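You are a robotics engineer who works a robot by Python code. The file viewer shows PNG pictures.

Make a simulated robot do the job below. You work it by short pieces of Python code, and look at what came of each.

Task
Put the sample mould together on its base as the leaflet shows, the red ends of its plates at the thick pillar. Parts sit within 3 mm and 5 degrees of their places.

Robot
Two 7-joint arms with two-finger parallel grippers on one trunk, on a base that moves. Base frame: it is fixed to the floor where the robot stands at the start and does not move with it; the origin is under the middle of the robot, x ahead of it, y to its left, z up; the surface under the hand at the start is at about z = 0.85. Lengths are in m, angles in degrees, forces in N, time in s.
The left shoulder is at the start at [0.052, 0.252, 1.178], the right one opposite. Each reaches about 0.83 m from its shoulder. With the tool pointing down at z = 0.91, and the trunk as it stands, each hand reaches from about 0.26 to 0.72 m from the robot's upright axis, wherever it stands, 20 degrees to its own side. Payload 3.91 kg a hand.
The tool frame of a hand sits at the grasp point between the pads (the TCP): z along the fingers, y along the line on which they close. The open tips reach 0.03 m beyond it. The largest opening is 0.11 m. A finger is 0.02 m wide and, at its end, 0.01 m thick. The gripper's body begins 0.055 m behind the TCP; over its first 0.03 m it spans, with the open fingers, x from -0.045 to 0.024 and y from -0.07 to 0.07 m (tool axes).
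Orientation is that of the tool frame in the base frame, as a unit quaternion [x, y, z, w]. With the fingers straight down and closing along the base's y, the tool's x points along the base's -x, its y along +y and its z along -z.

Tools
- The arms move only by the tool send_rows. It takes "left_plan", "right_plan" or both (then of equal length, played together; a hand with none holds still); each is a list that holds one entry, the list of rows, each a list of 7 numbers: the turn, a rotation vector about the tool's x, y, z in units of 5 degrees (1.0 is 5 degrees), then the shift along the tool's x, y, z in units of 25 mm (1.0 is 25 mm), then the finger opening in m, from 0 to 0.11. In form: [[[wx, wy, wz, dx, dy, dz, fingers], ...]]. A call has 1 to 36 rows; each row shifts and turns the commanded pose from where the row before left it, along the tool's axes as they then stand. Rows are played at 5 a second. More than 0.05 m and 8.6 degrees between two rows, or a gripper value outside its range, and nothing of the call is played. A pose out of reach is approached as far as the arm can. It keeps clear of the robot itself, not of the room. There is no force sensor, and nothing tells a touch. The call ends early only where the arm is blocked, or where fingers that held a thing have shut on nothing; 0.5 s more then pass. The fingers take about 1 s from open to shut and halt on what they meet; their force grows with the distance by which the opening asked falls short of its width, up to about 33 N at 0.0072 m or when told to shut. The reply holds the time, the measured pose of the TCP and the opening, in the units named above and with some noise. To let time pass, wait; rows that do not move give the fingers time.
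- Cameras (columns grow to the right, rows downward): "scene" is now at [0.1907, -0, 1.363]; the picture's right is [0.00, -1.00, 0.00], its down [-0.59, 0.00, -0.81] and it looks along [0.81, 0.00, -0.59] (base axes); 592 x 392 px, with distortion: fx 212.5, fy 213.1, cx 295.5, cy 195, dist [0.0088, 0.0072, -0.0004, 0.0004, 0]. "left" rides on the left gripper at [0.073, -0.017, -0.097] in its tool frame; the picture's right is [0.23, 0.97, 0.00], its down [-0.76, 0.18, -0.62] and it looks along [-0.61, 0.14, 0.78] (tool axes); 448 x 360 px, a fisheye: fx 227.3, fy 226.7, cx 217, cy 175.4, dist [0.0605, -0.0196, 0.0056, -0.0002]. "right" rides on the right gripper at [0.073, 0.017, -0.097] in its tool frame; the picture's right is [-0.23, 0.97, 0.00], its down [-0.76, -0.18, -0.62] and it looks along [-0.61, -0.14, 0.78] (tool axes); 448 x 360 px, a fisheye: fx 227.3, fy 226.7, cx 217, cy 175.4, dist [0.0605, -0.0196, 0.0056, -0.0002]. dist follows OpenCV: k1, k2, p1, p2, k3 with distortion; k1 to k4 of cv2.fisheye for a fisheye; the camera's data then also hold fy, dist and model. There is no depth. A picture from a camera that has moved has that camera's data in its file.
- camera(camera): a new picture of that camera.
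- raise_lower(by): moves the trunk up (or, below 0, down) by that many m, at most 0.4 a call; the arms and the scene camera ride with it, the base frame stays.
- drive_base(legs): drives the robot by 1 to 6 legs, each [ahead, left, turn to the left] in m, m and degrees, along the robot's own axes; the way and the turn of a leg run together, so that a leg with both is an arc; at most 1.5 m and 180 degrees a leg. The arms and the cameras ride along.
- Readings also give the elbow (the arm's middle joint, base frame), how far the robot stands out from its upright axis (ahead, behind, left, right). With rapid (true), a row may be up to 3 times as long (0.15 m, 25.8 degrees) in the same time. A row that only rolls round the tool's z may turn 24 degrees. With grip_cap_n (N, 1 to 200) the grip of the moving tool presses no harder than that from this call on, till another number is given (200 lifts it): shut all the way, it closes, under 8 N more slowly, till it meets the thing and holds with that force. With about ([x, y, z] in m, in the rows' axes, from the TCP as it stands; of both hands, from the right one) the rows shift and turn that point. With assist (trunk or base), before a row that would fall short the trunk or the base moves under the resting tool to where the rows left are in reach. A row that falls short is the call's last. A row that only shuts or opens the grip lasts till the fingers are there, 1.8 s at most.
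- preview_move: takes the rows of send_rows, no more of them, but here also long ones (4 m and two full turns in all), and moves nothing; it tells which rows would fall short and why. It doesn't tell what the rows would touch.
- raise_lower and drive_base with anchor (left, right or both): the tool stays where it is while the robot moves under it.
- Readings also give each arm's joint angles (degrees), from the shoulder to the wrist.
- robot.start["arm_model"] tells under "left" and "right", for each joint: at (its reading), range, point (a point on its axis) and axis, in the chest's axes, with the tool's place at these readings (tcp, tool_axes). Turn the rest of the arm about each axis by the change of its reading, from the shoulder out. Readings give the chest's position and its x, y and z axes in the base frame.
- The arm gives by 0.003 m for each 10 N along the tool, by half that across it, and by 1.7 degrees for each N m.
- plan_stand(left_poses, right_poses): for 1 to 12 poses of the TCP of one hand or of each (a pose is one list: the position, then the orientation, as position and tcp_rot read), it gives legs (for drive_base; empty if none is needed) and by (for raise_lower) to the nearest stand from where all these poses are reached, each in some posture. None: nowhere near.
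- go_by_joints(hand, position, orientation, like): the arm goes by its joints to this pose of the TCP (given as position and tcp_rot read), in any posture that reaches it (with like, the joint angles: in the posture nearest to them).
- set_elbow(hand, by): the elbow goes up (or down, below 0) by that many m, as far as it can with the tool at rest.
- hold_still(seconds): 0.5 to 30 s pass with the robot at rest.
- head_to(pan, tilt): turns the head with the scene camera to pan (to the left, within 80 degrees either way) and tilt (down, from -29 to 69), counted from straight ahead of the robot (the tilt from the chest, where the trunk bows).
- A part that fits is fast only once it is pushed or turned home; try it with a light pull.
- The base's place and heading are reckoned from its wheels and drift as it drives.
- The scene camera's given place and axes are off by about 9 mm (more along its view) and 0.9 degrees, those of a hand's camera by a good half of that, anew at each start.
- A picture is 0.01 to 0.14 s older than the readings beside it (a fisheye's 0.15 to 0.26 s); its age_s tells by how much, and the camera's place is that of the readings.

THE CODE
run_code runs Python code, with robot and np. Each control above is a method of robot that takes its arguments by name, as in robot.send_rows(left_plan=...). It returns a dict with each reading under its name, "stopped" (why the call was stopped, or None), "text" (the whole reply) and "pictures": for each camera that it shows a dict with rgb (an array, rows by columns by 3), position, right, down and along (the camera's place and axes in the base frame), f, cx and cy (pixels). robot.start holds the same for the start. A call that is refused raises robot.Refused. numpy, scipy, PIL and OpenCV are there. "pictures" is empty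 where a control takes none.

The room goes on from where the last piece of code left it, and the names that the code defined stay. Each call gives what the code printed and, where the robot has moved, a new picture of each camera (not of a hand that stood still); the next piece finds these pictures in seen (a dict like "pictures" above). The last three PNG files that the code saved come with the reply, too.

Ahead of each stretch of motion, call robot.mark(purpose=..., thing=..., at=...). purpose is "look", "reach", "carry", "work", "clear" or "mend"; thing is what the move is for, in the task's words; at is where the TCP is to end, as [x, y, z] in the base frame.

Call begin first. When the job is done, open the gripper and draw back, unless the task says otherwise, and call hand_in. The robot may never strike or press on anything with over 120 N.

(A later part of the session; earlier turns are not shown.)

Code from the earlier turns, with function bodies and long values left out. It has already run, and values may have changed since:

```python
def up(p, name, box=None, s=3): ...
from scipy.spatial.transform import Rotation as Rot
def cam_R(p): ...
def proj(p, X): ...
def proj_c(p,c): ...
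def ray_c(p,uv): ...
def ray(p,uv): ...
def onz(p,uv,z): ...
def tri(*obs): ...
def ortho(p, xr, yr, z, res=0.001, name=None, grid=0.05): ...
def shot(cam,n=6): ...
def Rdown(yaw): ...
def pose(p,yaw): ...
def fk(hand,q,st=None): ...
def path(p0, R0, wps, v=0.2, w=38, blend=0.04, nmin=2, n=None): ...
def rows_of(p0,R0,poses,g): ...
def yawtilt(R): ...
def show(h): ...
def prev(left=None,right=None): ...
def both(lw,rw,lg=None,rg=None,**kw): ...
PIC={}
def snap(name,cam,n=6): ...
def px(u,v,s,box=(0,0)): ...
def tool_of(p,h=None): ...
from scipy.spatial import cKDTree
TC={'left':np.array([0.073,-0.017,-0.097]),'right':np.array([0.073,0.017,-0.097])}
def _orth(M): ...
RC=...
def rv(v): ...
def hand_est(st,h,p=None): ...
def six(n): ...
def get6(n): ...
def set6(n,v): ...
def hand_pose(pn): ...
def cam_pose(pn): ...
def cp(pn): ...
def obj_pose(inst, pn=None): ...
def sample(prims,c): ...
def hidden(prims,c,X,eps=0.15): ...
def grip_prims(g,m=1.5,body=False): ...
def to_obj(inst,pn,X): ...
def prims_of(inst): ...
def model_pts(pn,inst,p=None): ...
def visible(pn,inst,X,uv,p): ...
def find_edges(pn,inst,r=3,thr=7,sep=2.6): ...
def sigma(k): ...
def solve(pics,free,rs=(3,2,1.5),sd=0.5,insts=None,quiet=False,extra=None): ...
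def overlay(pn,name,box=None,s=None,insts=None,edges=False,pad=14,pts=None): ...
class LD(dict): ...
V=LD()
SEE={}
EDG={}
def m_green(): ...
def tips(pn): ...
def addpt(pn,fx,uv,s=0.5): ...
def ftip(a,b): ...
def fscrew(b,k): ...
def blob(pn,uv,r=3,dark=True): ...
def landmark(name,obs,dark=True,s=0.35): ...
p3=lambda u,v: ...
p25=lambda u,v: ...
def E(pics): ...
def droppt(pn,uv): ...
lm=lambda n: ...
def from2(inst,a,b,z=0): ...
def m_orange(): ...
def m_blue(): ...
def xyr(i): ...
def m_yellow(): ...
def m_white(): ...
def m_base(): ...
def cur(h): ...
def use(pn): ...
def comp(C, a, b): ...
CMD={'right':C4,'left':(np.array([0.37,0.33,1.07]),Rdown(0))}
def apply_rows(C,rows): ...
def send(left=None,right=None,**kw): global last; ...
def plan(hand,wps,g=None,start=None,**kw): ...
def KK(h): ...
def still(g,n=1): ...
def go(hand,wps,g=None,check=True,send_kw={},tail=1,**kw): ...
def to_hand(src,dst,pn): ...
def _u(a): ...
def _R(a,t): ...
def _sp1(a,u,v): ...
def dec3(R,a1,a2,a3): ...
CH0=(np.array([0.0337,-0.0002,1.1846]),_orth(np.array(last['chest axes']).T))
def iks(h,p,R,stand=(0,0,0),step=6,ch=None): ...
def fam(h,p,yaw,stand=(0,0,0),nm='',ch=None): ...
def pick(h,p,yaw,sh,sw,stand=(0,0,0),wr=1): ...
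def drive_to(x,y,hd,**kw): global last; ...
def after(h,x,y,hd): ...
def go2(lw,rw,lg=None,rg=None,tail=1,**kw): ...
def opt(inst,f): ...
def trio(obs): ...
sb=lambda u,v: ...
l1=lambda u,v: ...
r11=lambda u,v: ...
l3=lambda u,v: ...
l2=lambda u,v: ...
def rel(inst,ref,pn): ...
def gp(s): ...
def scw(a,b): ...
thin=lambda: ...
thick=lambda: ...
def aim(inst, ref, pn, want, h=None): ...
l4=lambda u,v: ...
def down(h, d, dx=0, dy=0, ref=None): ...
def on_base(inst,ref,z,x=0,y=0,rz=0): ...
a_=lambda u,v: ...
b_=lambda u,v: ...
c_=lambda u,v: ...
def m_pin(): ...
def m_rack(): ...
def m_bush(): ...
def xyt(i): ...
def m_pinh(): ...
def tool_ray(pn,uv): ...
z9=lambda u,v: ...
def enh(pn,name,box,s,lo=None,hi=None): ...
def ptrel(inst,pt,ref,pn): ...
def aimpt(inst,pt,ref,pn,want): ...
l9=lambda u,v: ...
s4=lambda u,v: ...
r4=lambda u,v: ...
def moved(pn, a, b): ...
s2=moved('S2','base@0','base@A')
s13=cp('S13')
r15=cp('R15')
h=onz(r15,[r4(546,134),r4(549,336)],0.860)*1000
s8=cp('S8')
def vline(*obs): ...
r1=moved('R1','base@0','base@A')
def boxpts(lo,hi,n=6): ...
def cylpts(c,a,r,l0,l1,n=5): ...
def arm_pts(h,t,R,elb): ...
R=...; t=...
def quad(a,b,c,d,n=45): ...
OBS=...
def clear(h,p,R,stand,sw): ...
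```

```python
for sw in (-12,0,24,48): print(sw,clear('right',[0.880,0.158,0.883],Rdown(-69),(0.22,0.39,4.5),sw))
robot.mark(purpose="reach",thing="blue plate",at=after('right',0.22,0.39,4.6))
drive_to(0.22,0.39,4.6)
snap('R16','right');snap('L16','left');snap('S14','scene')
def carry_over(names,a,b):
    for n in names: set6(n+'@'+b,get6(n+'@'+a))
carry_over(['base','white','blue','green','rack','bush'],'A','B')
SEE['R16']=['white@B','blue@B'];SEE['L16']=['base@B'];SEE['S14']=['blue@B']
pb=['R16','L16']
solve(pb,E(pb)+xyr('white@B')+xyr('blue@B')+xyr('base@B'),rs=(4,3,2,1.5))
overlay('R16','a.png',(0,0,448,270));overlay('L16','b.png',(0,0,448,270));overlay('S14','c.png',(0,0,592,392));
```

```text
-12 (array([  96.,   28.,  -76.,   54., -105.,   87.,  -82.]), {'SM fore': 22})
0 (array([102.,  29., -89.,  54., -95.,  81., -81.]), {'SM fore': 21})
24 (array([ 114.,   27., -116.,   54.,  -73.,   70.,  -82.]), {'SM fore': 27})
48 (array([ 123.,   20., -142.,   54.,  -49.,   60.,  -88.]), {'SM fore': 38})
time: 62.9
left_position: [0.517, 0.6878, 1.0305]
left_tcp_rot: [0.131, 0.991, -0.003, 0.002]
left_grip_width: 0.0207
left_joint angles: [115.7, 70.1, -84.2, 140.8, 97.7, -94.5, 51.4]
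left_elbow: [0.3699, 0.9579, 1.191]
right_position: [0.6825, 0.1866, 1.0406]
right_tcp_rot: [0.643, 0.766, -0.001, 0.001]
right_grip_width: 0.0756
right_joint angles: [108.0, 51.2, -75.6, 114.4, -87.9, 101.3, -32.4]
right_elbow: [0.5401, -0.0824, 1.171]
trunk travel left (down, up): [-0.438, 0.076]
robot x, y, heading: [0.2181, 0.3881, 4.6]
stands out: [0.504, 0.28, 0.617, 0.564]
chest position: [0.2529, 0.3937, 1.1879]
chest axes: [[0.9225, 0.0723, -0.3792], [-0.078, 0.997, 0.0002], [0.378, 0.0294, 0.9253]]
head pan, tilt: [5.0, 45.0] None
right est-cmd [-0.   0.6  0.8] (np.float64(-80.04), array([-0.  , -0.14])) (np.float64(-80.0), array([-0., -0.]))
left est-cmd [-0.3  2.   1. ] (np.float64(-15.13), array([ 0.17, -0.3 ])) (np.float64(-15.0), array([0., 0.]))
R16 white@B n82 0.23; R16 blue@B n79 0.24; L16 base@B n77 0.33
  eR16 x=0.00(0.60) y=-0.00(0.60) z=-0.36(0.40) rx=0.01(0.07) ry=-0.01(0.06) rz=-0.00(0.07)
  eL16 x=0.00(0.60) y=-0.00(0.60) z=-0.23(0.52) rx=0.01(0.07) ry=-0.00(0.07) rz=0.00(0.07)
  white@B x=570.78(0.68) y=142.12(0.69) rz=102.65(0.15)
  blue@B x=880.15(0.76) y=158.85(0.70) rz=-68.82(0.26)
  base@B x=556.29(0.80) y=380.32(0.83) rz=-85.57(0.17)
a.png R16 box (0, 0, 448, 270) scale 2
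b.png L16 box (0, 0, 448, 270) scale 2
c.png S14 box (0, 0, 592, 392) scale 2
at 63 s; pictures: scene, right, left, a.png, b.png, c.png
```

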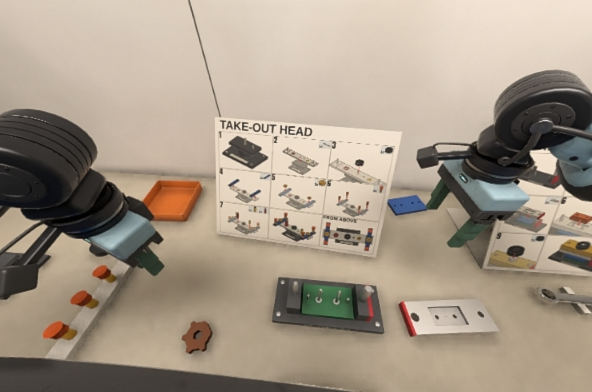

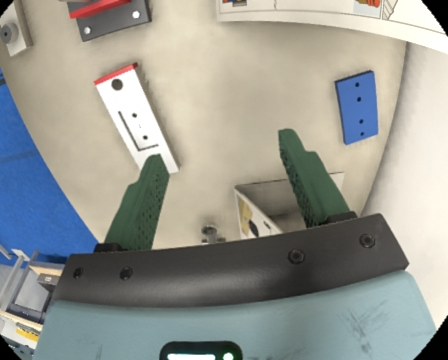

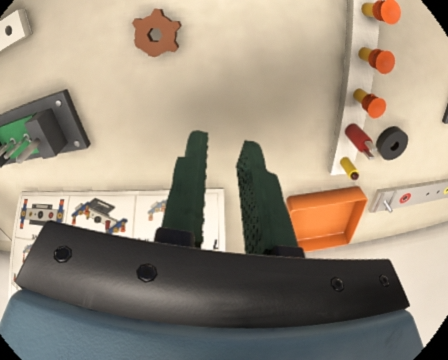

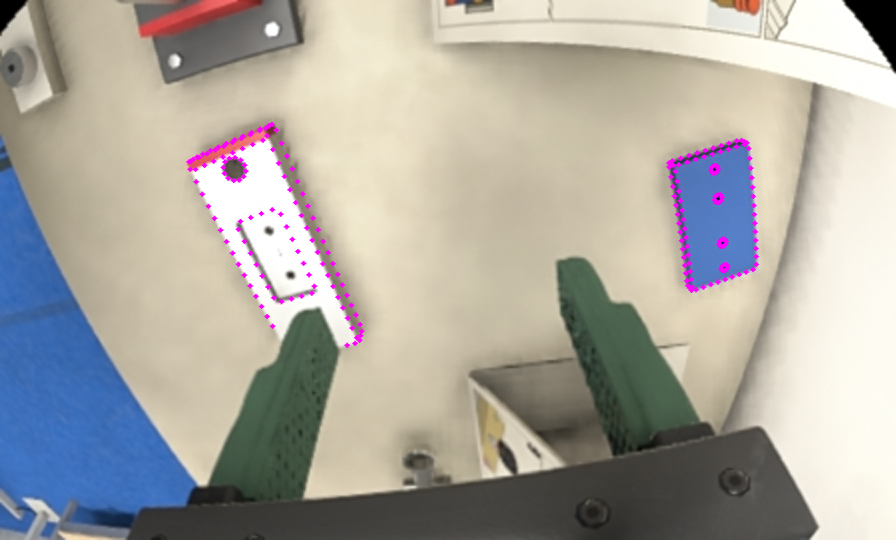

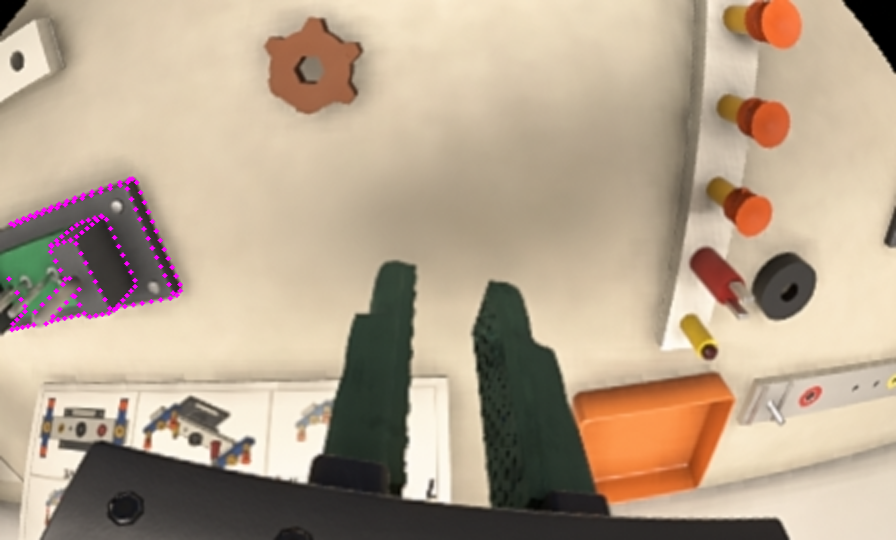

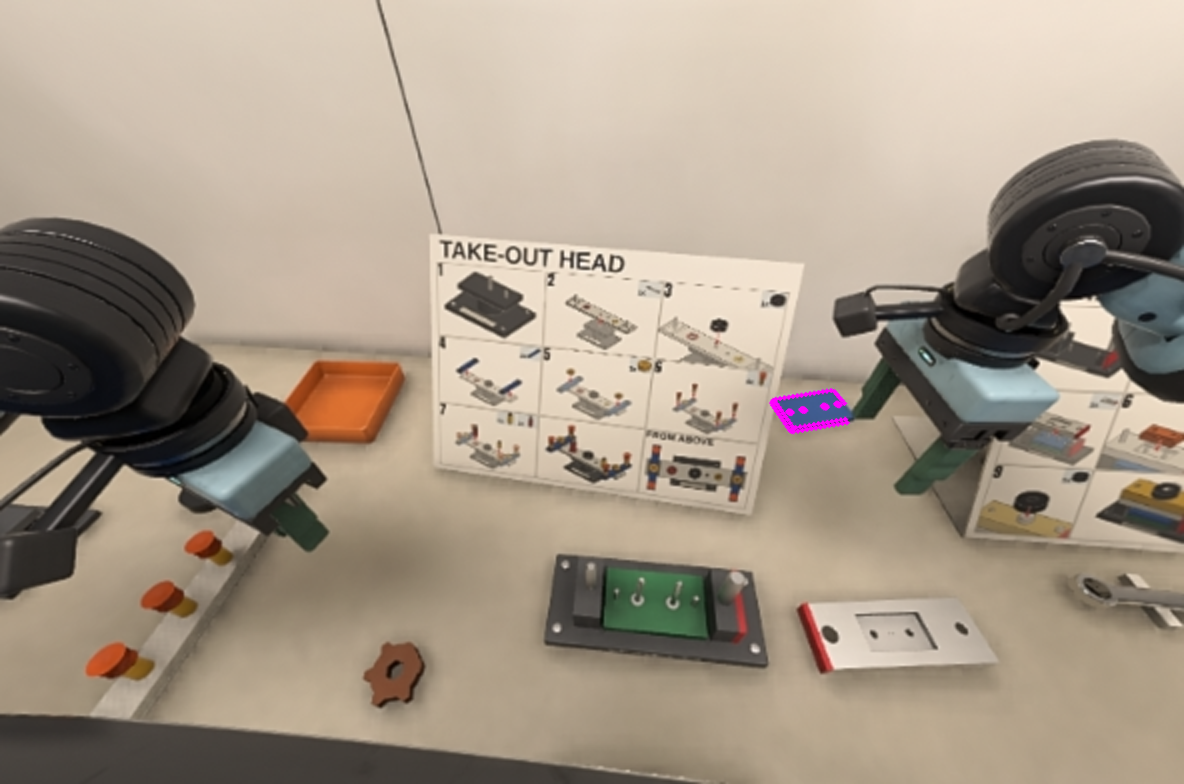

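```python
print('wall foot',onz(cp('R16'),[px(814,95,2),px(795,240,2),px(724,420,2)],0.85))
W_=[([0.73,0.15,0.985],-68),([0.79,0.143,0.945],-62),([0.84,0.15,0.925],-65),([0.874,0.158,0.908],-68.8)]
for p,yw in W_: print(p,clear('right',p,Rdown(yw),(0.218,0.388,4.6),-6))
robot.mark(purpose="reach",thing="blue plate",at=W_[-1][0])
go('right',[(p,Rdown(y)) for p,y in W_],g=0.072,v=0.11,blend=0.03)
snap('R17','right');snap('S15','scene');SEE['R17']=['blue@B'];pb+=['R17']
solve(pb,E(pb)+xyr('white@B')+xyr('blue@B')+xyr('base@B')+['b.H','b.ra','b.rb'],rs=(3,2,1.5));print(hand_pose('R17')[0]-CMD['right'][0])
overlay('R17','a.png',(0,0,448,270),3);up(PIC['S15'],'b.png',(370,80,592,260),5)
```

```text
wall foot [[ 0.9483  0.2584  0.85  ]
 [ 0.9665  0.1434  0.85  ]
 [ 0.9699 -0.0617  0.85  ]]
[0.73, 0.15, 0.985] (array([105.,  53., -80., 104., -94.,  95., -56.]), {})
[0.79, 0.143, 0.945] (array([102.,  46., -81.,  88., -98.,  91., -72.]), {'TL cam': 27})
[0.84, 0.15, 0.925] (array([101.,  38., -82.,  72., -99.,  89., -77.]), {'TL cam': 20, 'SM fore': 33})
[0.874, 0.158, 0.908] (array([101.,  30., -83.,  58., -99.,  86., -79.]), {'SM fore': 25})
15 rows: every row is in reach
t 66.0 stopped None ["right joints allow a turn about the tool's z of: [250.0, -90.0]"] chest [0.2539, 0.3912, 1.1866] base [0.2182, 0.3882, 4.6]
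right [0.8744 0.1567 0.9078] (np.float64(-68.61), array([-0.2 ,  0.13])) grip 0.0729 q [99.9, 30.3, -80.3, 57.6, -100.6, 87.2, -80.3] elbow [0.5977, 0.0229, 1.1188]
   est [0.8744 0.1567 0.9078] (np.float64(-68.61), array([-0.2 ,  0.13])) est-cmd mm [ 0.4 -1.3 -0.2] cmd (np.float64(-68.8), array([-0., -0.]))
R16 white@B n82 0.23; R16 blue@B n77 0.18; L16 base@B n77 0.33; R17 blue@B n42 0.53
  eR16 x=0.24(0.48) y=-0.57(0.46) z=-0.32(0.40) rx=-0.01(0.07) ry=-0.02(0.06) rz=-0.02(0.07)
  eL16 x=0.00(0.60) y=-0.00(0.60) z=-0.25(0.52) rx=0.01(0.07) ry=-0.00(0.07) rz=0.00(0.07)
  eR17 x=-0.24(0.48) y=0.57(0.46) z=-0.27(0.42) rx=0.01(0.07) ry=0.01(0.07) rz=-0.00(0.07)
  white@B x=571.03(0.55) y=141.55(0.56) rz=102.62(0.15)
  blue@B x=880.70(0.49) y=158.09(0.46) rz=-68.92(0.20)
  base@B x=556.28(0.81) y=380.32(0.83) rz=-85.58(0.17)
  b H=9.32(0.35) ra=2.52(0.18) rb=2.88(0.17)
[ 0.0002 -0.0006 -0.0001]
a.png R17 box (0, 0, 448, 270) scale 3
at 66 s; pictures: scene, right, a.png, b.png
```

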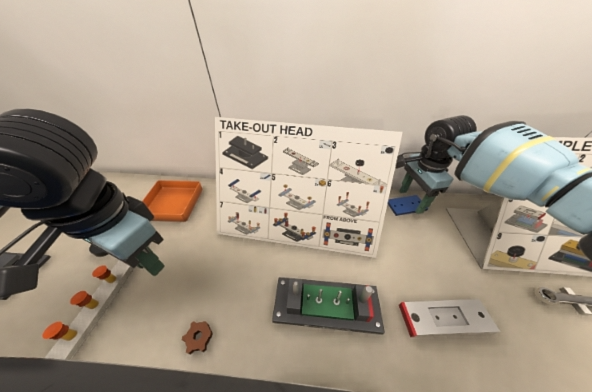

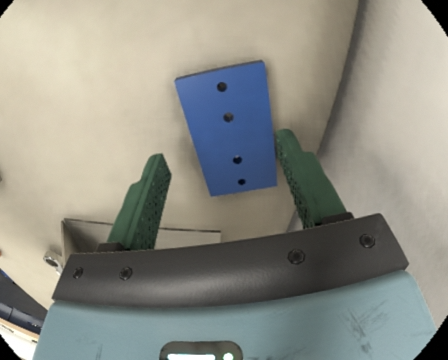

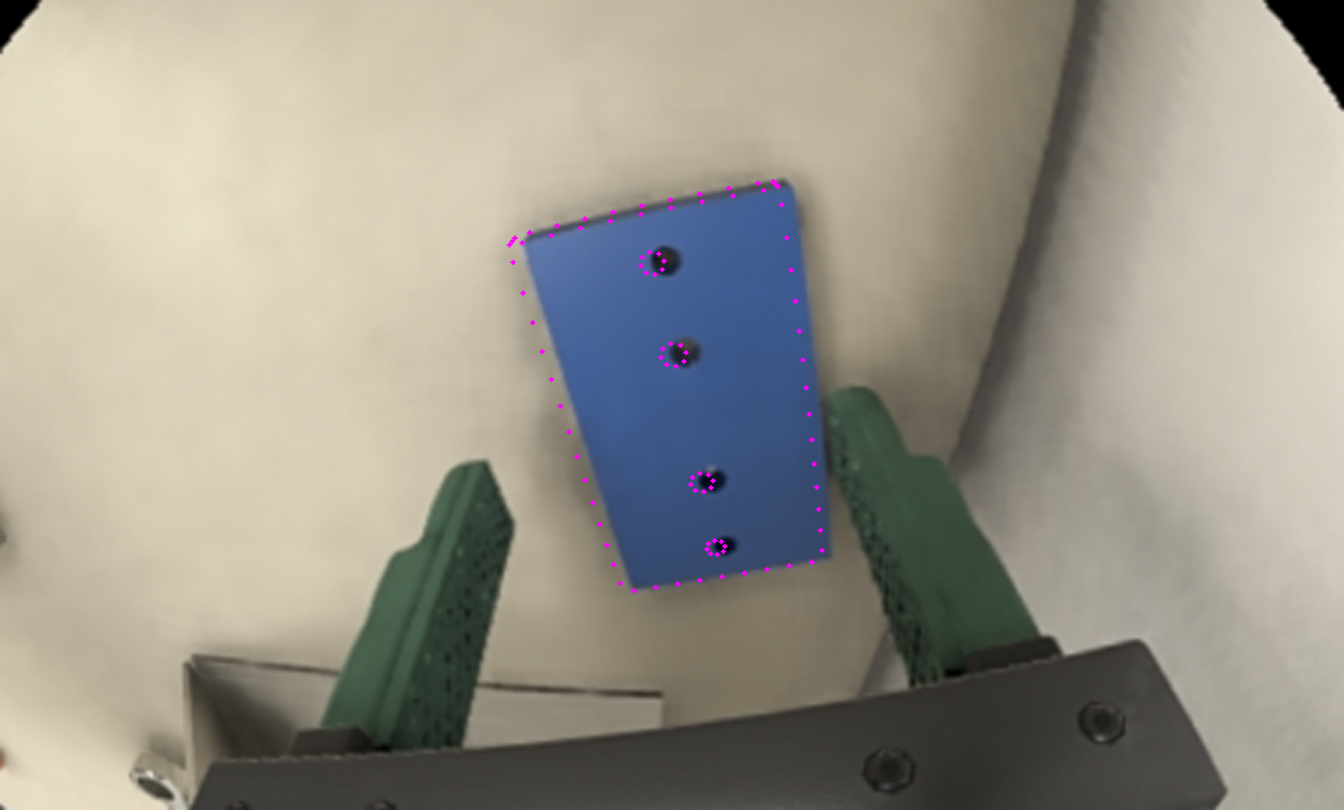

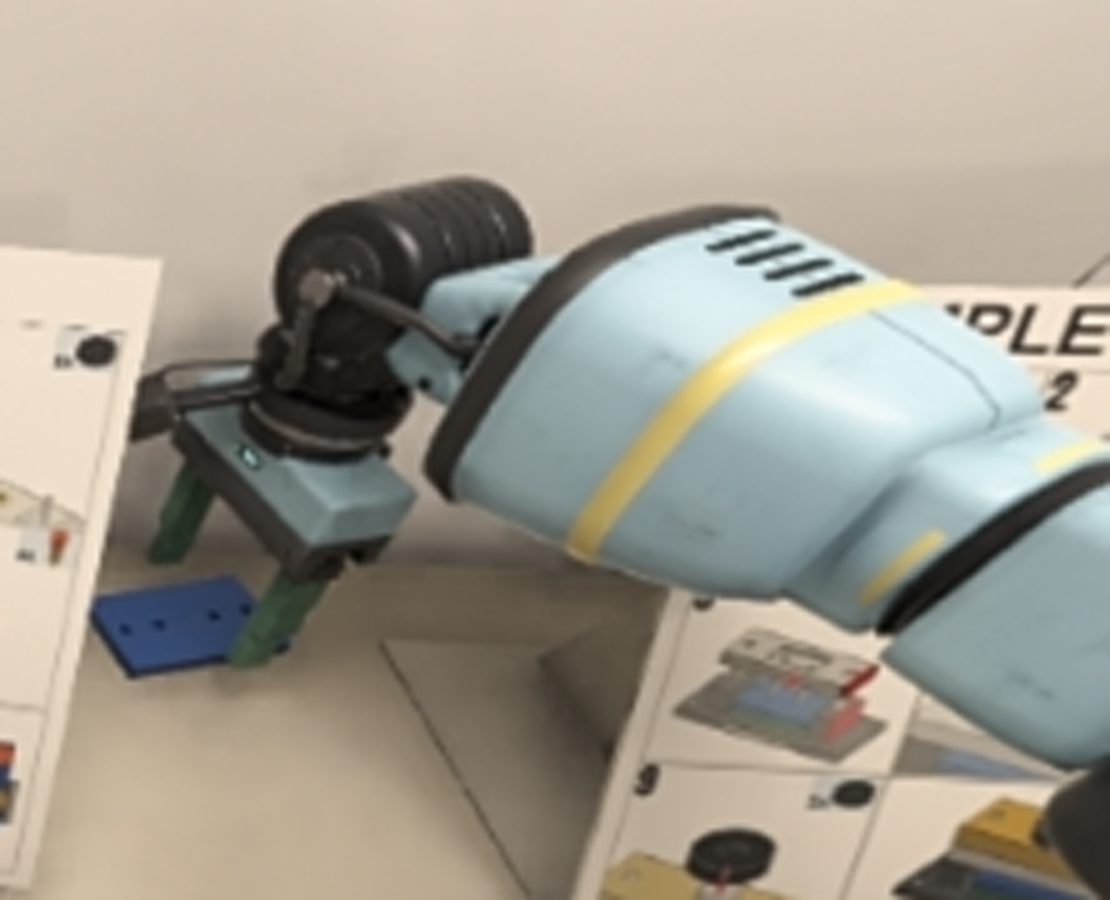

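```python
V['blue@B.x']+=2.7;V['b.ra']=3.1;V['b.rb']=3.4
solve(['R17'],xyr('blue@B')+['blue@B.z','b.ra','b.rb'],rs=(3,2,1.5))
solve(['R16','R17'],E(['R16','R17'])+xyr('blue@B')+['blue@B.z','b.H']+xyr('white@B')+['white@B.z'],rs=(3,2,1.5));print(hand_pose('R17')[0]-CMD['right'][0])
to_hand('blue@B','blue#0','R17');print(get6('blue#0'))
print('table edge',onz(cp('R17'),[p3(1075,10),p3(1020,250),p3(952,455),p3(862,692)],0.85))
overlay('R17','a.png',(140,40,330,220),5);overlay('R16','b.png',insts=['blue@B']);
```

```text
R17 blue@B n89 0.20
  blue@B x=883.36(0.06) y=159.00(0.09) rz=-69.07(0.11) z=-0.30(0.20)
  b ra=3.09(0.10) rb=3.37(0.10)
R16 white@B n82 0.21; R16 blue@B n78 0.23; R17 blue@B n89 0.20
  eR16 x=1.10(0.48) y=-0.05(0.46) z=0.27(0.52) rx=0.01(0.07) ry=-0.05(0.06) rz=0.00(0.07)
  eR17 x=-1.10(0.48) y=0.05(0.46) z=-0.27(0.52) rx=0.01(0.07) ry=0.02(0.07) rz=0.01(0.07)
  blue@B x=882.50(0.49) y=158.46(0.47) rz=-69.05(0.12) z=-0.61(0.82)
  b H=9.56(0.54)
  white@B x=572.26(0.56) y=142.31(0.59) rz=102.61(0.14) z=1.16(0.87)
[-0.0006 -0.0011 -0.0001]
[  2.093    9.2194 -58.2134   0.1554  -0.2331  -0.4209]
table edge [[0.9469 0.2727 0.85  ]
 [0.9516 0.214  0.85  ]
 [0.9553 0.1551 0.85  ]
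 [0.9649 0.0529 0.85  ]]
a.png R17 box (140, 40, 330, 220) scale 5
b.png R16 box (320, 55, 391, 158) scale 9
at 66 s; pictures: a.png, b.png
```

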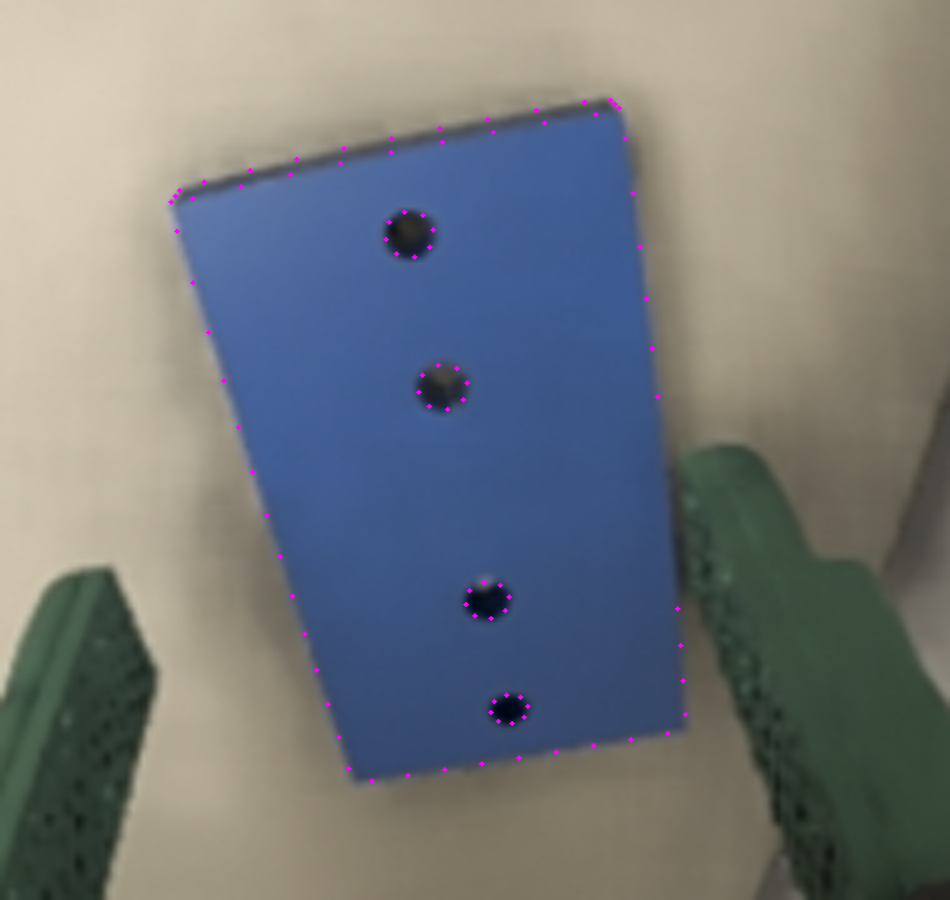

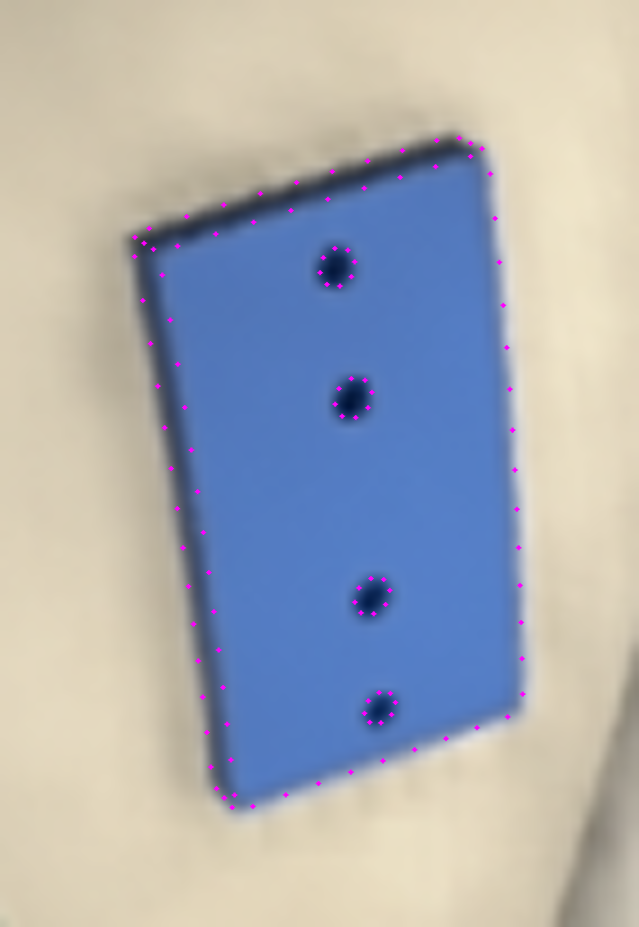

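```python
def aimgrasp(inst,pn,z,x=0,flip=False):
    h=PIC[pn]['cam'];t,R=obj_pose(inst,pn);th,Rh=hand_pose(pn);Rw=R@rv([0,0,180 if flip else 0])@np.diag([-1.,1,-1]);tw=t+R@np.array([x,0,z])/1000
    return CMD[h][0]+(tw-th),Rot.from_matrix(Rw@Rh.T)*CMD[h][1]
a0=aimgrasp('blue@B','R17',48);a=aimgrasp('blue@B','R17',31.8)
robot.mark(purpose="reach",thing="blue plate",at=list(map(float,a[0])))
go('right',[a0,a],v=0.04,blend=0.005)
snap('R18','right');SEE['R18']=['blue@B'];solve(['R18'],E(['R18']),rs=(4,2,1.5));to_hand('blue@B','blue#0','R18');v=get6('blue#0');print(v)
if abs(v[1])<2 and abs(v[0])<3 and abs(v[2]+31.8)<1.6 and len(EDG['R18','blue@B'][0])>70:
    send(right=still(0.0));snap('R19','right');SEE['R19']=['blue#0'];solve(['R19'],six('blue#0'),rs=(4,2,1.5));overlay('R19','a.png',(100,40,340,260))
```

```text
8 rows: every row is in reach
t 67.7 stopped None ["right joints allow a turn about the tool's z of: [260.0, -90.0]"] chest [0.2539, 0.3911, 1.1866] base [0.2183, 0.3882, 4.6]
right [0.8837 0.1593 0.8816] (np.float64(-69.08), array([ 0.42, -0.25])) grip 0.0729 q [98.2, 27.6, -81.0, 52.6, -101.8, 84.0, -81.8] elbow [0.6006, 0.0396, 1.1071]
   est [0.8837 0.1593 0.8816] (np.float64(-69.08), array([ 0.42, -0.25])) est-cmd mm [ 0.6 -0.3  0.1] cmd (np.float64(-69.22), array([ 0.23, -0.16]))
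R18 blue@B n89 0.24
  eR18 x=1.00(0.06) y=0.47(0.08) z=-0.87(0.16) rx=-0.01(0.07) ry=-0.02(0.07) rz=-0.07(0.06)
[  0.1869  -2.4604 -31.1812  -0.3754   0.3896   0.0783]
at 68 s; pictures: scene, right
```

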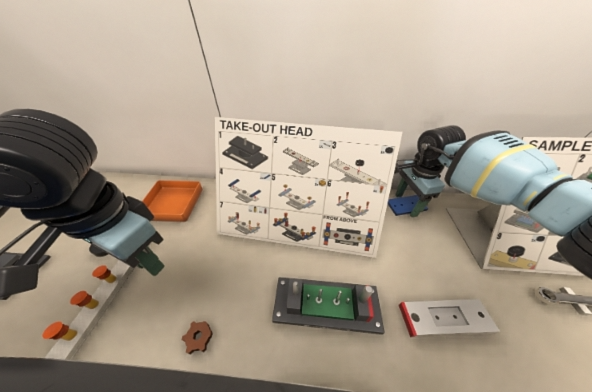

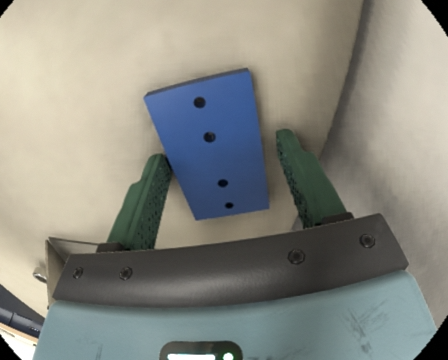

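```python
a=(CMD['right'][0]+obj_pose('blue@B')[1]@[0,-0.0015,0.0003],Rdown(-69.1))
robot.mark(purpose="reach",thing="blue plate",at=list(map(float,a[0])))
send(right=rows_of(*CMD['right'],[a],0.066)+still(0.0))
snap('R19','right');SEE['R19']=['blue#0'];V['blue#0.y']=0.;solve(['R19'],six('blue#0'),rs=(4,2,1.5));overlay('R19','a.png',(100,40,340,260));
```

```text
t 68.7 stopped None ["right joints allow a turn about the tool's z of: [260.0, -90.0]"] chest [0.2539, 0.3912, 1.1866] base [0.2183, 0.3882, 4.6]
right [0.8824 0.1584 0.8813] (np.float64(-69.09), array([-0.12, -0.17])) grip 0.0574 q [98.1, 27.6, -81.0, 52.3, -101.5, 84.4, -82.1] elbow [0.6006, 0.0396, 1.1071]
   est [0.8824 0.1584 0.8813] (np.float64(-69.09), array([-0.12, -0.17])) est-cmd mm [ 0.7 -0.7 -0.5] cmd (np.float64(-69.1), array([ 0., -0.]))
R19 blue#0 n82 0.15
  blue#0 x=0.56(0.11) y=0.05(0.09) z=-30.75(0.20) rx=0.09(0.44) ry=0.27(0.19) rz=-0.21(0.10)
a.png R19 box (100, 40, 340, 260) scale 4
at 69 s; pictures: scene, right, a.png
```

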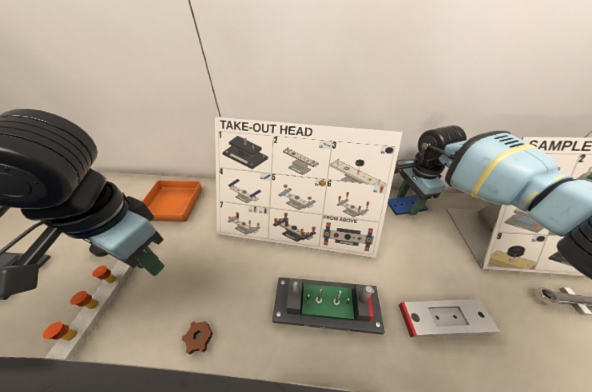

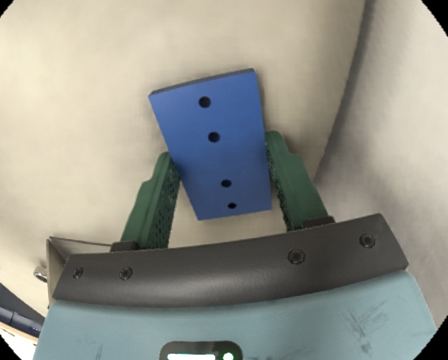

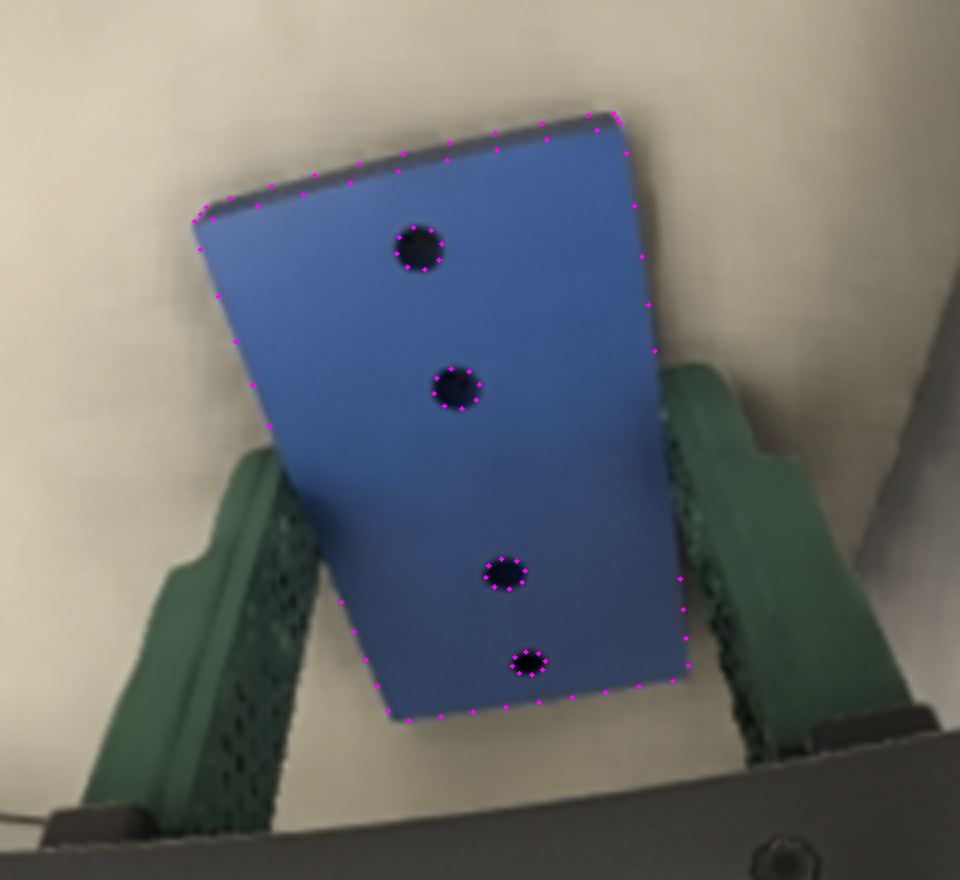

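```python
W_=[([0.878,0.158,0.908],-69),([0.84,0.15,0.925],-65),([0.79,0.143,0.945],-62),([0.72,0.152,0.99],-68),([0.62,0.20,1.015],-80),([0.5625,0.30,1.005],-85.4)]
for p,yw in W_: print(p,clear('right',p,Rdown(yw),(0.218,0.388,4.6),-6))
robot.mark(purpose="carry",thing="blue plate",at=W_[-1][0])
go('right',[(p,Rdown(y)) for p,y in W_],v=0.13,blend=0.03,tail=2)
snap('R20','right',10);SEE['R20']=['base@B','blue#0'];PIC['R20']['occ']=['green@B']
solve(['R20','L16'],E(['R20','L16'])+xyr('base@B')+six('blue#0'),rs=(4,3,2,1.5));print(hand_pose('R20')[0]-CMD['right'][0])
overlay('R20','a.png',(110,0,330,240),4);
```

```text
[0.878, 0.158, 0.908] (array([102.,  30., -83.,  56., -99.,  86., -80.]), {'SM fore': 24})
[0.84, 0.15, 0.925] (array([101.,  38., -82.,  72., -99.,  89., -77.]), {'TL cam': 20, 'SM fore': 33})
[0.79, 0.143, 0.945] (array([102.,  46., -81.,  88., -98.,  91., -72.]), {'TL cam': 27})
[0.72, 0.152, 0.99] (array([105.,  53., -80., 107., -93.,  95., -54.]), {})
[0.62, 0.2, 1.015] (array([108.,  54., -79., 128., -88.,  97., -22.]), {})
[0.5625, 0.3, 1.005] (array([108.,  36., -82., 132., -89.,  97.,   6.]), {})
22 rows: every row is in reach
t 73.2 stopped None ["right joints allow a turn about the tool's z of: [160.0, -170.0]"] chest [0.2525, 0.3934, 1.1876] base [0.2182, 0.3882, 4.6]
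right [0.5635 0.3006 1.0051] (np.float64(-85.29), array([0.12, 0.24])) grip 0.0574 q [103.9, 35.6, -78.3, 132.3, -90.6, 99.3, 5.7] elbow [0.5867, -0.0054, 1.1463]
   est [0.5635 0.3006 1.0051] (np.float64(-85.29), array([0.12, 0.24])) est-cmd mm [1.  0.6 0.1] cmd (np.float64(-85.4), array([-0.,  0.]))
R20 base@B n17 0.42; R20 blue#0 n74 0.23; L16 base@B n77 0.34
  eR20 x=-0.04(0.49) y=-0.00(0.60) z=-0.68(0.51) rx=-0.01(0.07) ry=-0.00(0.07) rz=-0.01(0.07)
  eL16 x=0.04(0.49) y=0.00(0.60) z=-0.23(0.51) rx=0.01(0.07) ry=-0.00(0.07) rz=0.01(0.06)
  base@B x=556.47(0.51) y=380.30(0.83) rz=-85.50(0.15)
  blue#0 x=0.57(0.12) y=0.03(0.09) z=-30.85(0.21) rx=0.18(0.47) ry=0.27(0.22) rz=-0.27(0.11)
[ 0.0013  0.0003 -0.0005]
a.png R20 box (110, 0, 330, 240) scale 4
at 73 s; pictures: scene, right, a.png
```

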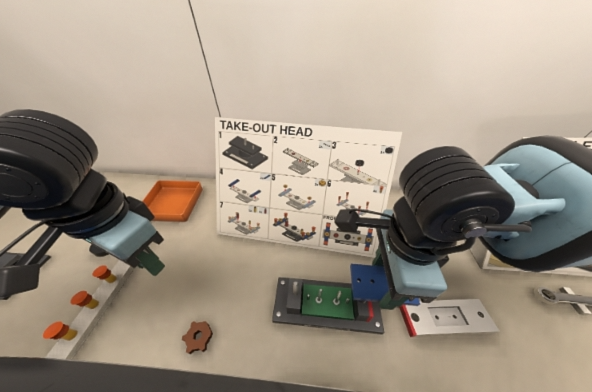

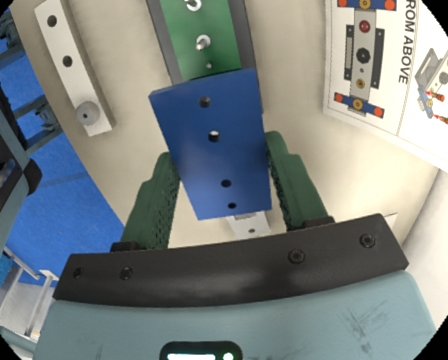

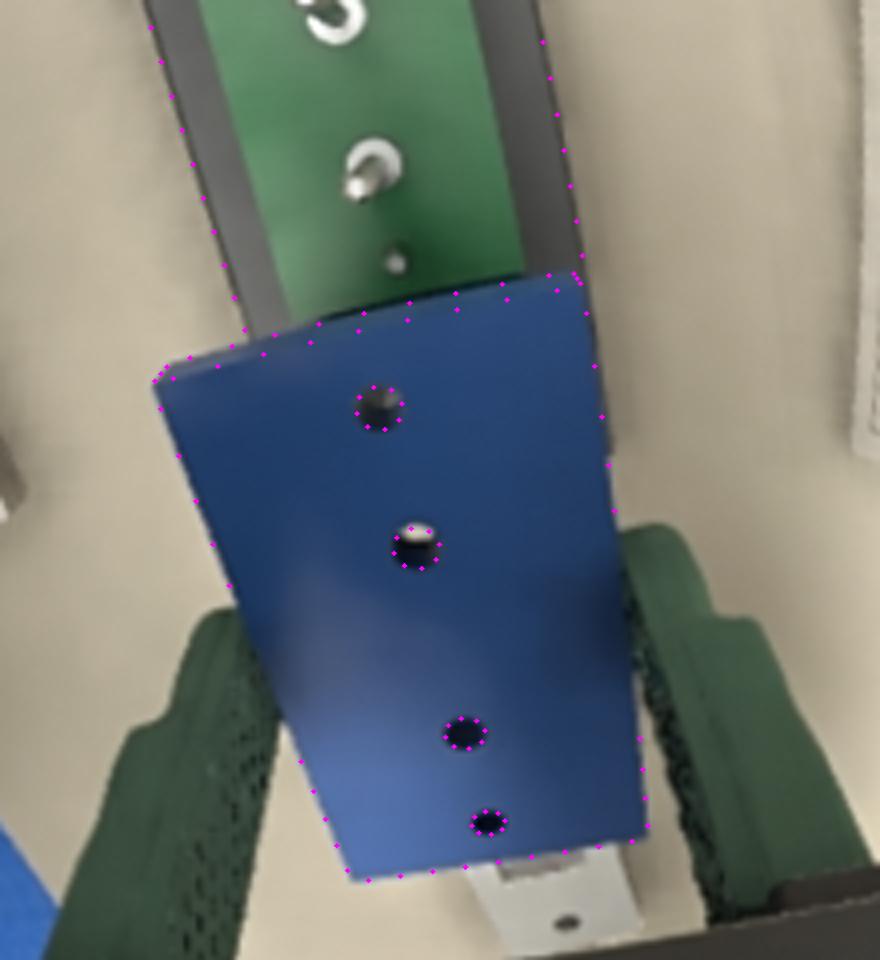

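```python
def rigid(names,a,b):
    ta,Ra=obj_pose('base@'+a);tb,Rb=obj_pose('base@'+b)
    for n in names:
        v=get6(n+'@'+a);q=Rb@Ra.T@(np.r_[v[:2]/1000,ta[2]]-ta)+tb;set6(n+'@'+b,[q[0]*1000,q[1]*1000,v[2],0,0,v[5]+V['base@%s.rz'%b]-V['base@%s.rz'%a]])
r20=lambda u,v:px(u,v,4,(110,0))
addpt('R20',opt('base@B',gp(1)),r20(396,263),0.4);addpt('R20',opt('base@B',lambda:[18,-0.35,24.7]),r20(374,165),0.4)
solve(['R20','L16'],E(['R20','L16'])+xyr('base@B'),rs=(2,1.5));rigid(['green','rack','bush'],'A','B')
SEE['L15']=['base@A','green@A','rack@A'];solve(['L15'],E(['L15']),rs=(3,2,1.5))
l15=lambda u,v:px(u,v,6,(0,90))
print('pin+',trio([('R20','base@B',r20(356,189)),('L15','base@A',l15(370,741))]),'pin-',trio([('R20','base@B',r20(302,2)),('L15','base@A',l15(474,739)),('L14','base@A',px(1135,896,10,(170,90))),('L13','base@A',px(1113,812,10,(170,90)))]))
def onobj(pn,inst,uv,z):
    p=cp(pn);t,R=obj_pose(inst,pn);o=(p['position']-t)@R*1000;d=ray(p,uv)[0]@R;return (o+d*(z-o[2])/d[2]).round(2)
print(onobj('R20','base@B',r20(356,189),76.3),onobj('R20','base@B',r20(302,2),76.3),onobj('R20','base@B',r20(374,165),24.7),onobj('R20','base@B',r20(336,14),24.7),onobj('R20','base@B',r20(396,263),40.5))
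```

```text
R20 base@B n21 0.35; R20 blue#0 n74 0.24; L16 base@B n78 0.39
  eR20 x=-0.06(0.49) y=-0.62(0.49) z=-0.74(0.49) rx=-0.03(0.07) ry=-0.01(0.07) rz=-0.02(0.07)
  eL16 x=0.06(0.49) y=0.62(0.49) z=-0.59(0.47) rx=0.05(0.06) ry=-0.01(0.07) rz=0.03(0.06)
  base@B x=556.47(0.49) y=381.52(0.52) rz=-85.36(0.13)
L15 base@A n167 0.36; L15 green@A n73 0.58; L15 rack@A n64 0.29
  eL15 x=1.30(0.27) y=-0.91(0.24) z=0.49(0.34) rx=-0.03(0.05) ry=-0.05(0.05) rz=0.05(0.04)
pin+ (array([18.57, -0.75, 74.14]), [0.17, 0.46]) pin- (array([-17.56,  -0.9 ,  76.82]), [0.85, 1.84, 0.26, 0.34])
[18.51 -0.65 76.3 ] [-16.87  -1.34  76.3 ] [18.07 -0.45 24.7 ] [-18.49  -0.2   24.7 ] [39.73  0.2  40.5 ]
at 73 s; pictures: none, as the robot has not moved
```

```python
def aimp(inst,ref,pn,want,yaw=0.0,gain=1.0):
    # as aim, but the hand keeps its tilt; yaw is corrected by 'gain'
    h=PIC[pn]['cam'];r=rel(inst,ref,pn);d=obj_pose(ref,pn)[1]@(np.array(want,float)-r[:3])/1000
    dz=(yaw-r[5]+180)%360-180
    return CMD[h][0]+d,Rot.from_euler('z',gain*dz,degrees=True)*CMD[h][1]
print(rel('blue#0','base@B','R20'))
a=aimp('blue#0','base@B','R20',[0.2,-0.55,79.5])
robot.mark(purpose="carry",thing="blue plate",at=list(map(float,a[0])))
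go('right',[(a[0]+[0,0,0.042],a[1]),a],v=0.07,blend=0.014,tail=2)
snap('R21','right',10);SEE['R21']=['base@B','blue#0'];snap('L17','left',10);snap('S16','scene',10)
solve(['R21'],E(['R21']),rs=(4,3,2),quiet=True)
def autopt(pn,inst,f,r,dark=False,s=0.4):
    uv=proj(cp(pn),opt(inst,f)(pn))[0];u2=blob(pn,uv,r,dark);print('pt',pn,np.round(f(),1),uv.round(1),(u2-uv).round(2));addpt(pn,opt(inst,f),u2,s)
autopt('R21','base@B',thin,11)
pb=['R20','L16','R21']
solve(pb,E(pb)+xyr('base@B')+six('blue#0'),rs=(2,1.5));print(hand_pose('R21')[0]-CMD['right'][0])
print(rel('blue#0','base@B','R21'))
overlay('R21','a.png',(110,0,330,250),4);
```

```text
[ 82.63   0.71 123.32   0.27   0.5   -0.22]
14 rows: every row is in reach
t 76.1 stopped None ["right joints allow a turn about the tool's z of: [160.0, -180.0]"] chest [0.2525, 0.3921, 1.1851] base [0.2182, 0.3882, 4.6]
right [0.5545 0.3822 0.96  ] (np.float64(-85.24), array([0.08, 0.18])) grip 0.0574 q [101.8, 20.2, -85.3, 123.4, -97.9, 96.1, 12.1] elbow [0.613, 0.0827, 1.12]
   est [0.5545 0.3822 0.96  ] (np.float64(-85.24), array([0.08, 0.18])) est-cmd mm [-0.1  0.1 -1.1] cmd (np.float64(-85.18), array([-0.,  0.]))
pt R21 [-66.   0.  94.] [194.6  58.4] [ 0.27 -1.06]
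R20 base@B n23 0.35; R20 blue#0 n74 0.24; L16 base@B n77 0.34; R21 base@B n60 0.41; R21 blue#0 n81 0.24
  eR20 x=-0.06(0.40) y=-1.16(0.42) z=-0.77(0.48) rx=-0.04(0.07) ry=-0.00(0.07) rz=-0.02(0.07)
  eL16 x=0.05(0.44) y=0.27(0.46) z=-0.40(0.46) rx=0.03(0.06) ry=-0.01(0.07) rz=0.02(0.06)
  eR21 x=0.02(0.38) y=0.89(0.40) z=-0.03(0.35) rx=0.05(0.07) ry=-0.05(0.06) rz=0.01(0.06)
  base@B x=556.55(0.38) y=380.86(0.40) rz=-85.38(0.09)
  blue#0 x=0.53(0.08) y=0.04(0.06) z=-30.81(0.15) rx=0.18(0.33) ry=0.28(0.15) rz=-0.25(0.07)
[ 0.      0.0009 -0.0007]
[-1.82 -1.72 79.46  0.25  0.53 -0.1 ]
a.png R21 box (110, 0, 330, 250) scale 4
at 76 s; pictures: scene, right, a.png
```

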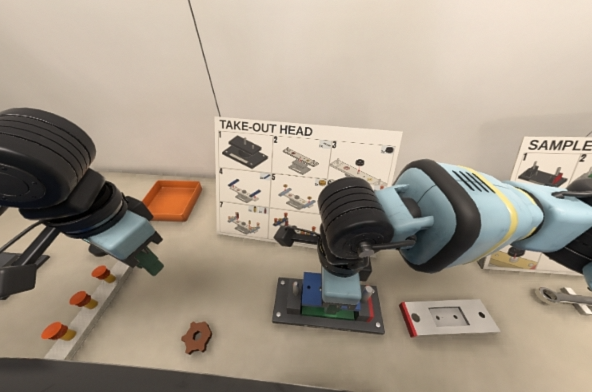

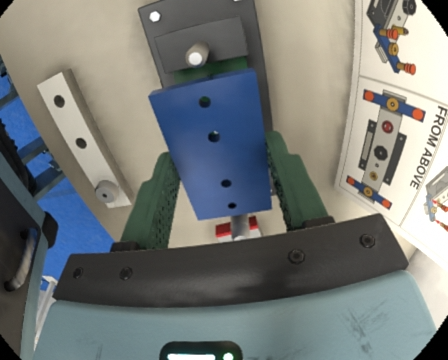

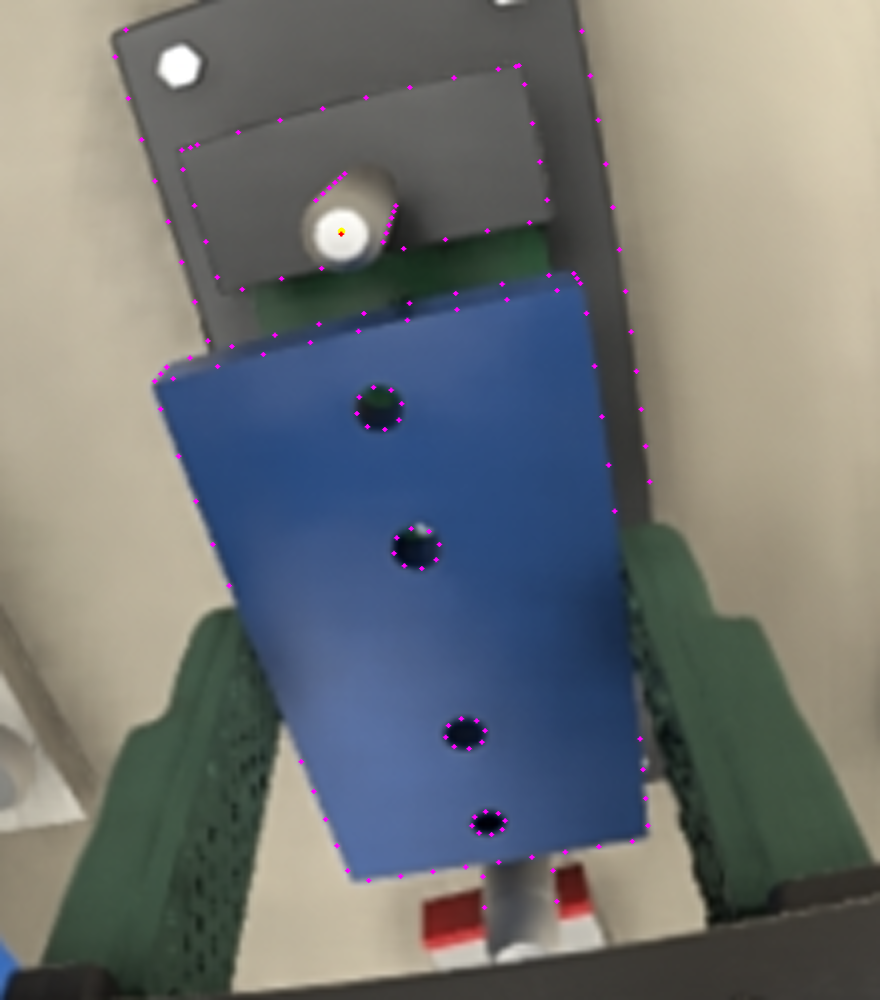

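```python
print(onobj('R21','base@B',r20(421,529),76.3))
autopt('R21','base@B',scw(-1,-1),8.5)
a=aimp('blue#0','base@B','R21',[0.2,-0.6,78.3],gain=0)
robot.mark(purpose="carry",thing="blue plate",at=list(map(float,a[0])))
go('right',[a],v=0.02,tail=2)
def look_r(n,base,held,r=11,box=(110,0,330,250),extra=[],free=False,pts=True):
    snap(n,'right',10);SEE[n]=[base,held]+extra
    solve([n],E([n]),rs=(4,3,2),quiet=True)
    if pts: autopt(n,base,thin,r);autopt(n,base,scw(-1,-1),r*0.8)
    solve([n],E([n])+(six(held) if free else []),rs=(2,1.5));print('hand-cmd',((hand_pose(n)[0]-CMD['right'][0])*1000).round(1),'rel',rel(held,base,n))
    overlay(n,'a.png',box)
look_r('R22','base@B','blue#0')
```

```text
[-16.34  -1.97  76.3 ]
pt R21 [-98.  -32.   14.8] [154.5  16.4] [-0.29 -0.44]
4 rows: every row is in reach
t 77.2 stopped None ["right joints allow a turn about the tool's z of: [160.0, -180.0]"] chest [0.2525, 0.3921, 1.1851] base [0.2182, 0.3882, 4.6]
right [0.5564 0.3811 0.9586] (np.float64(-85.23), array([ 0.09, -0.23])) grip 0.0574 q [101.8, 20.3, -85.5, 123.1, -98.0, 96.3, 11.7] elbow [0.6138, 0.0788, 1.1193]
   est [0.5564 0.3811 0.9586] (np.float64(-85.23), array([ 0.09, -0.23])) est-cmd mm [ 0.5  1.  -1.4] cmd (np.float64(-85.18), array([-0.,  0.]))
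pt R22 [-66.   0.  94.] [189.9  56.4] [ 0.  -1.8]
pt R22 [-98.  -32.   14.8] [150.6  14.4] [ 0.18 -0.11]
R22 base@B n56 0.49; R22 blue#0 n82 0.19; R22 pt n2 1.77
  eR22 x=-0.08(0.11) y=0.13(0.10) z=-0.13(0.33) rx=0.06(0.06) ry=-0.01(0.06) rz=0.01(0.06)
hand-cmd [ 0.3  1.1 -1.4] rel [ 0.26 -0.23 77.58  0.31  0.1  -0.13]
a.png R22 box (110, 0, 330, 250) scale 4
at 77 s; pictures: scene, a.png
```

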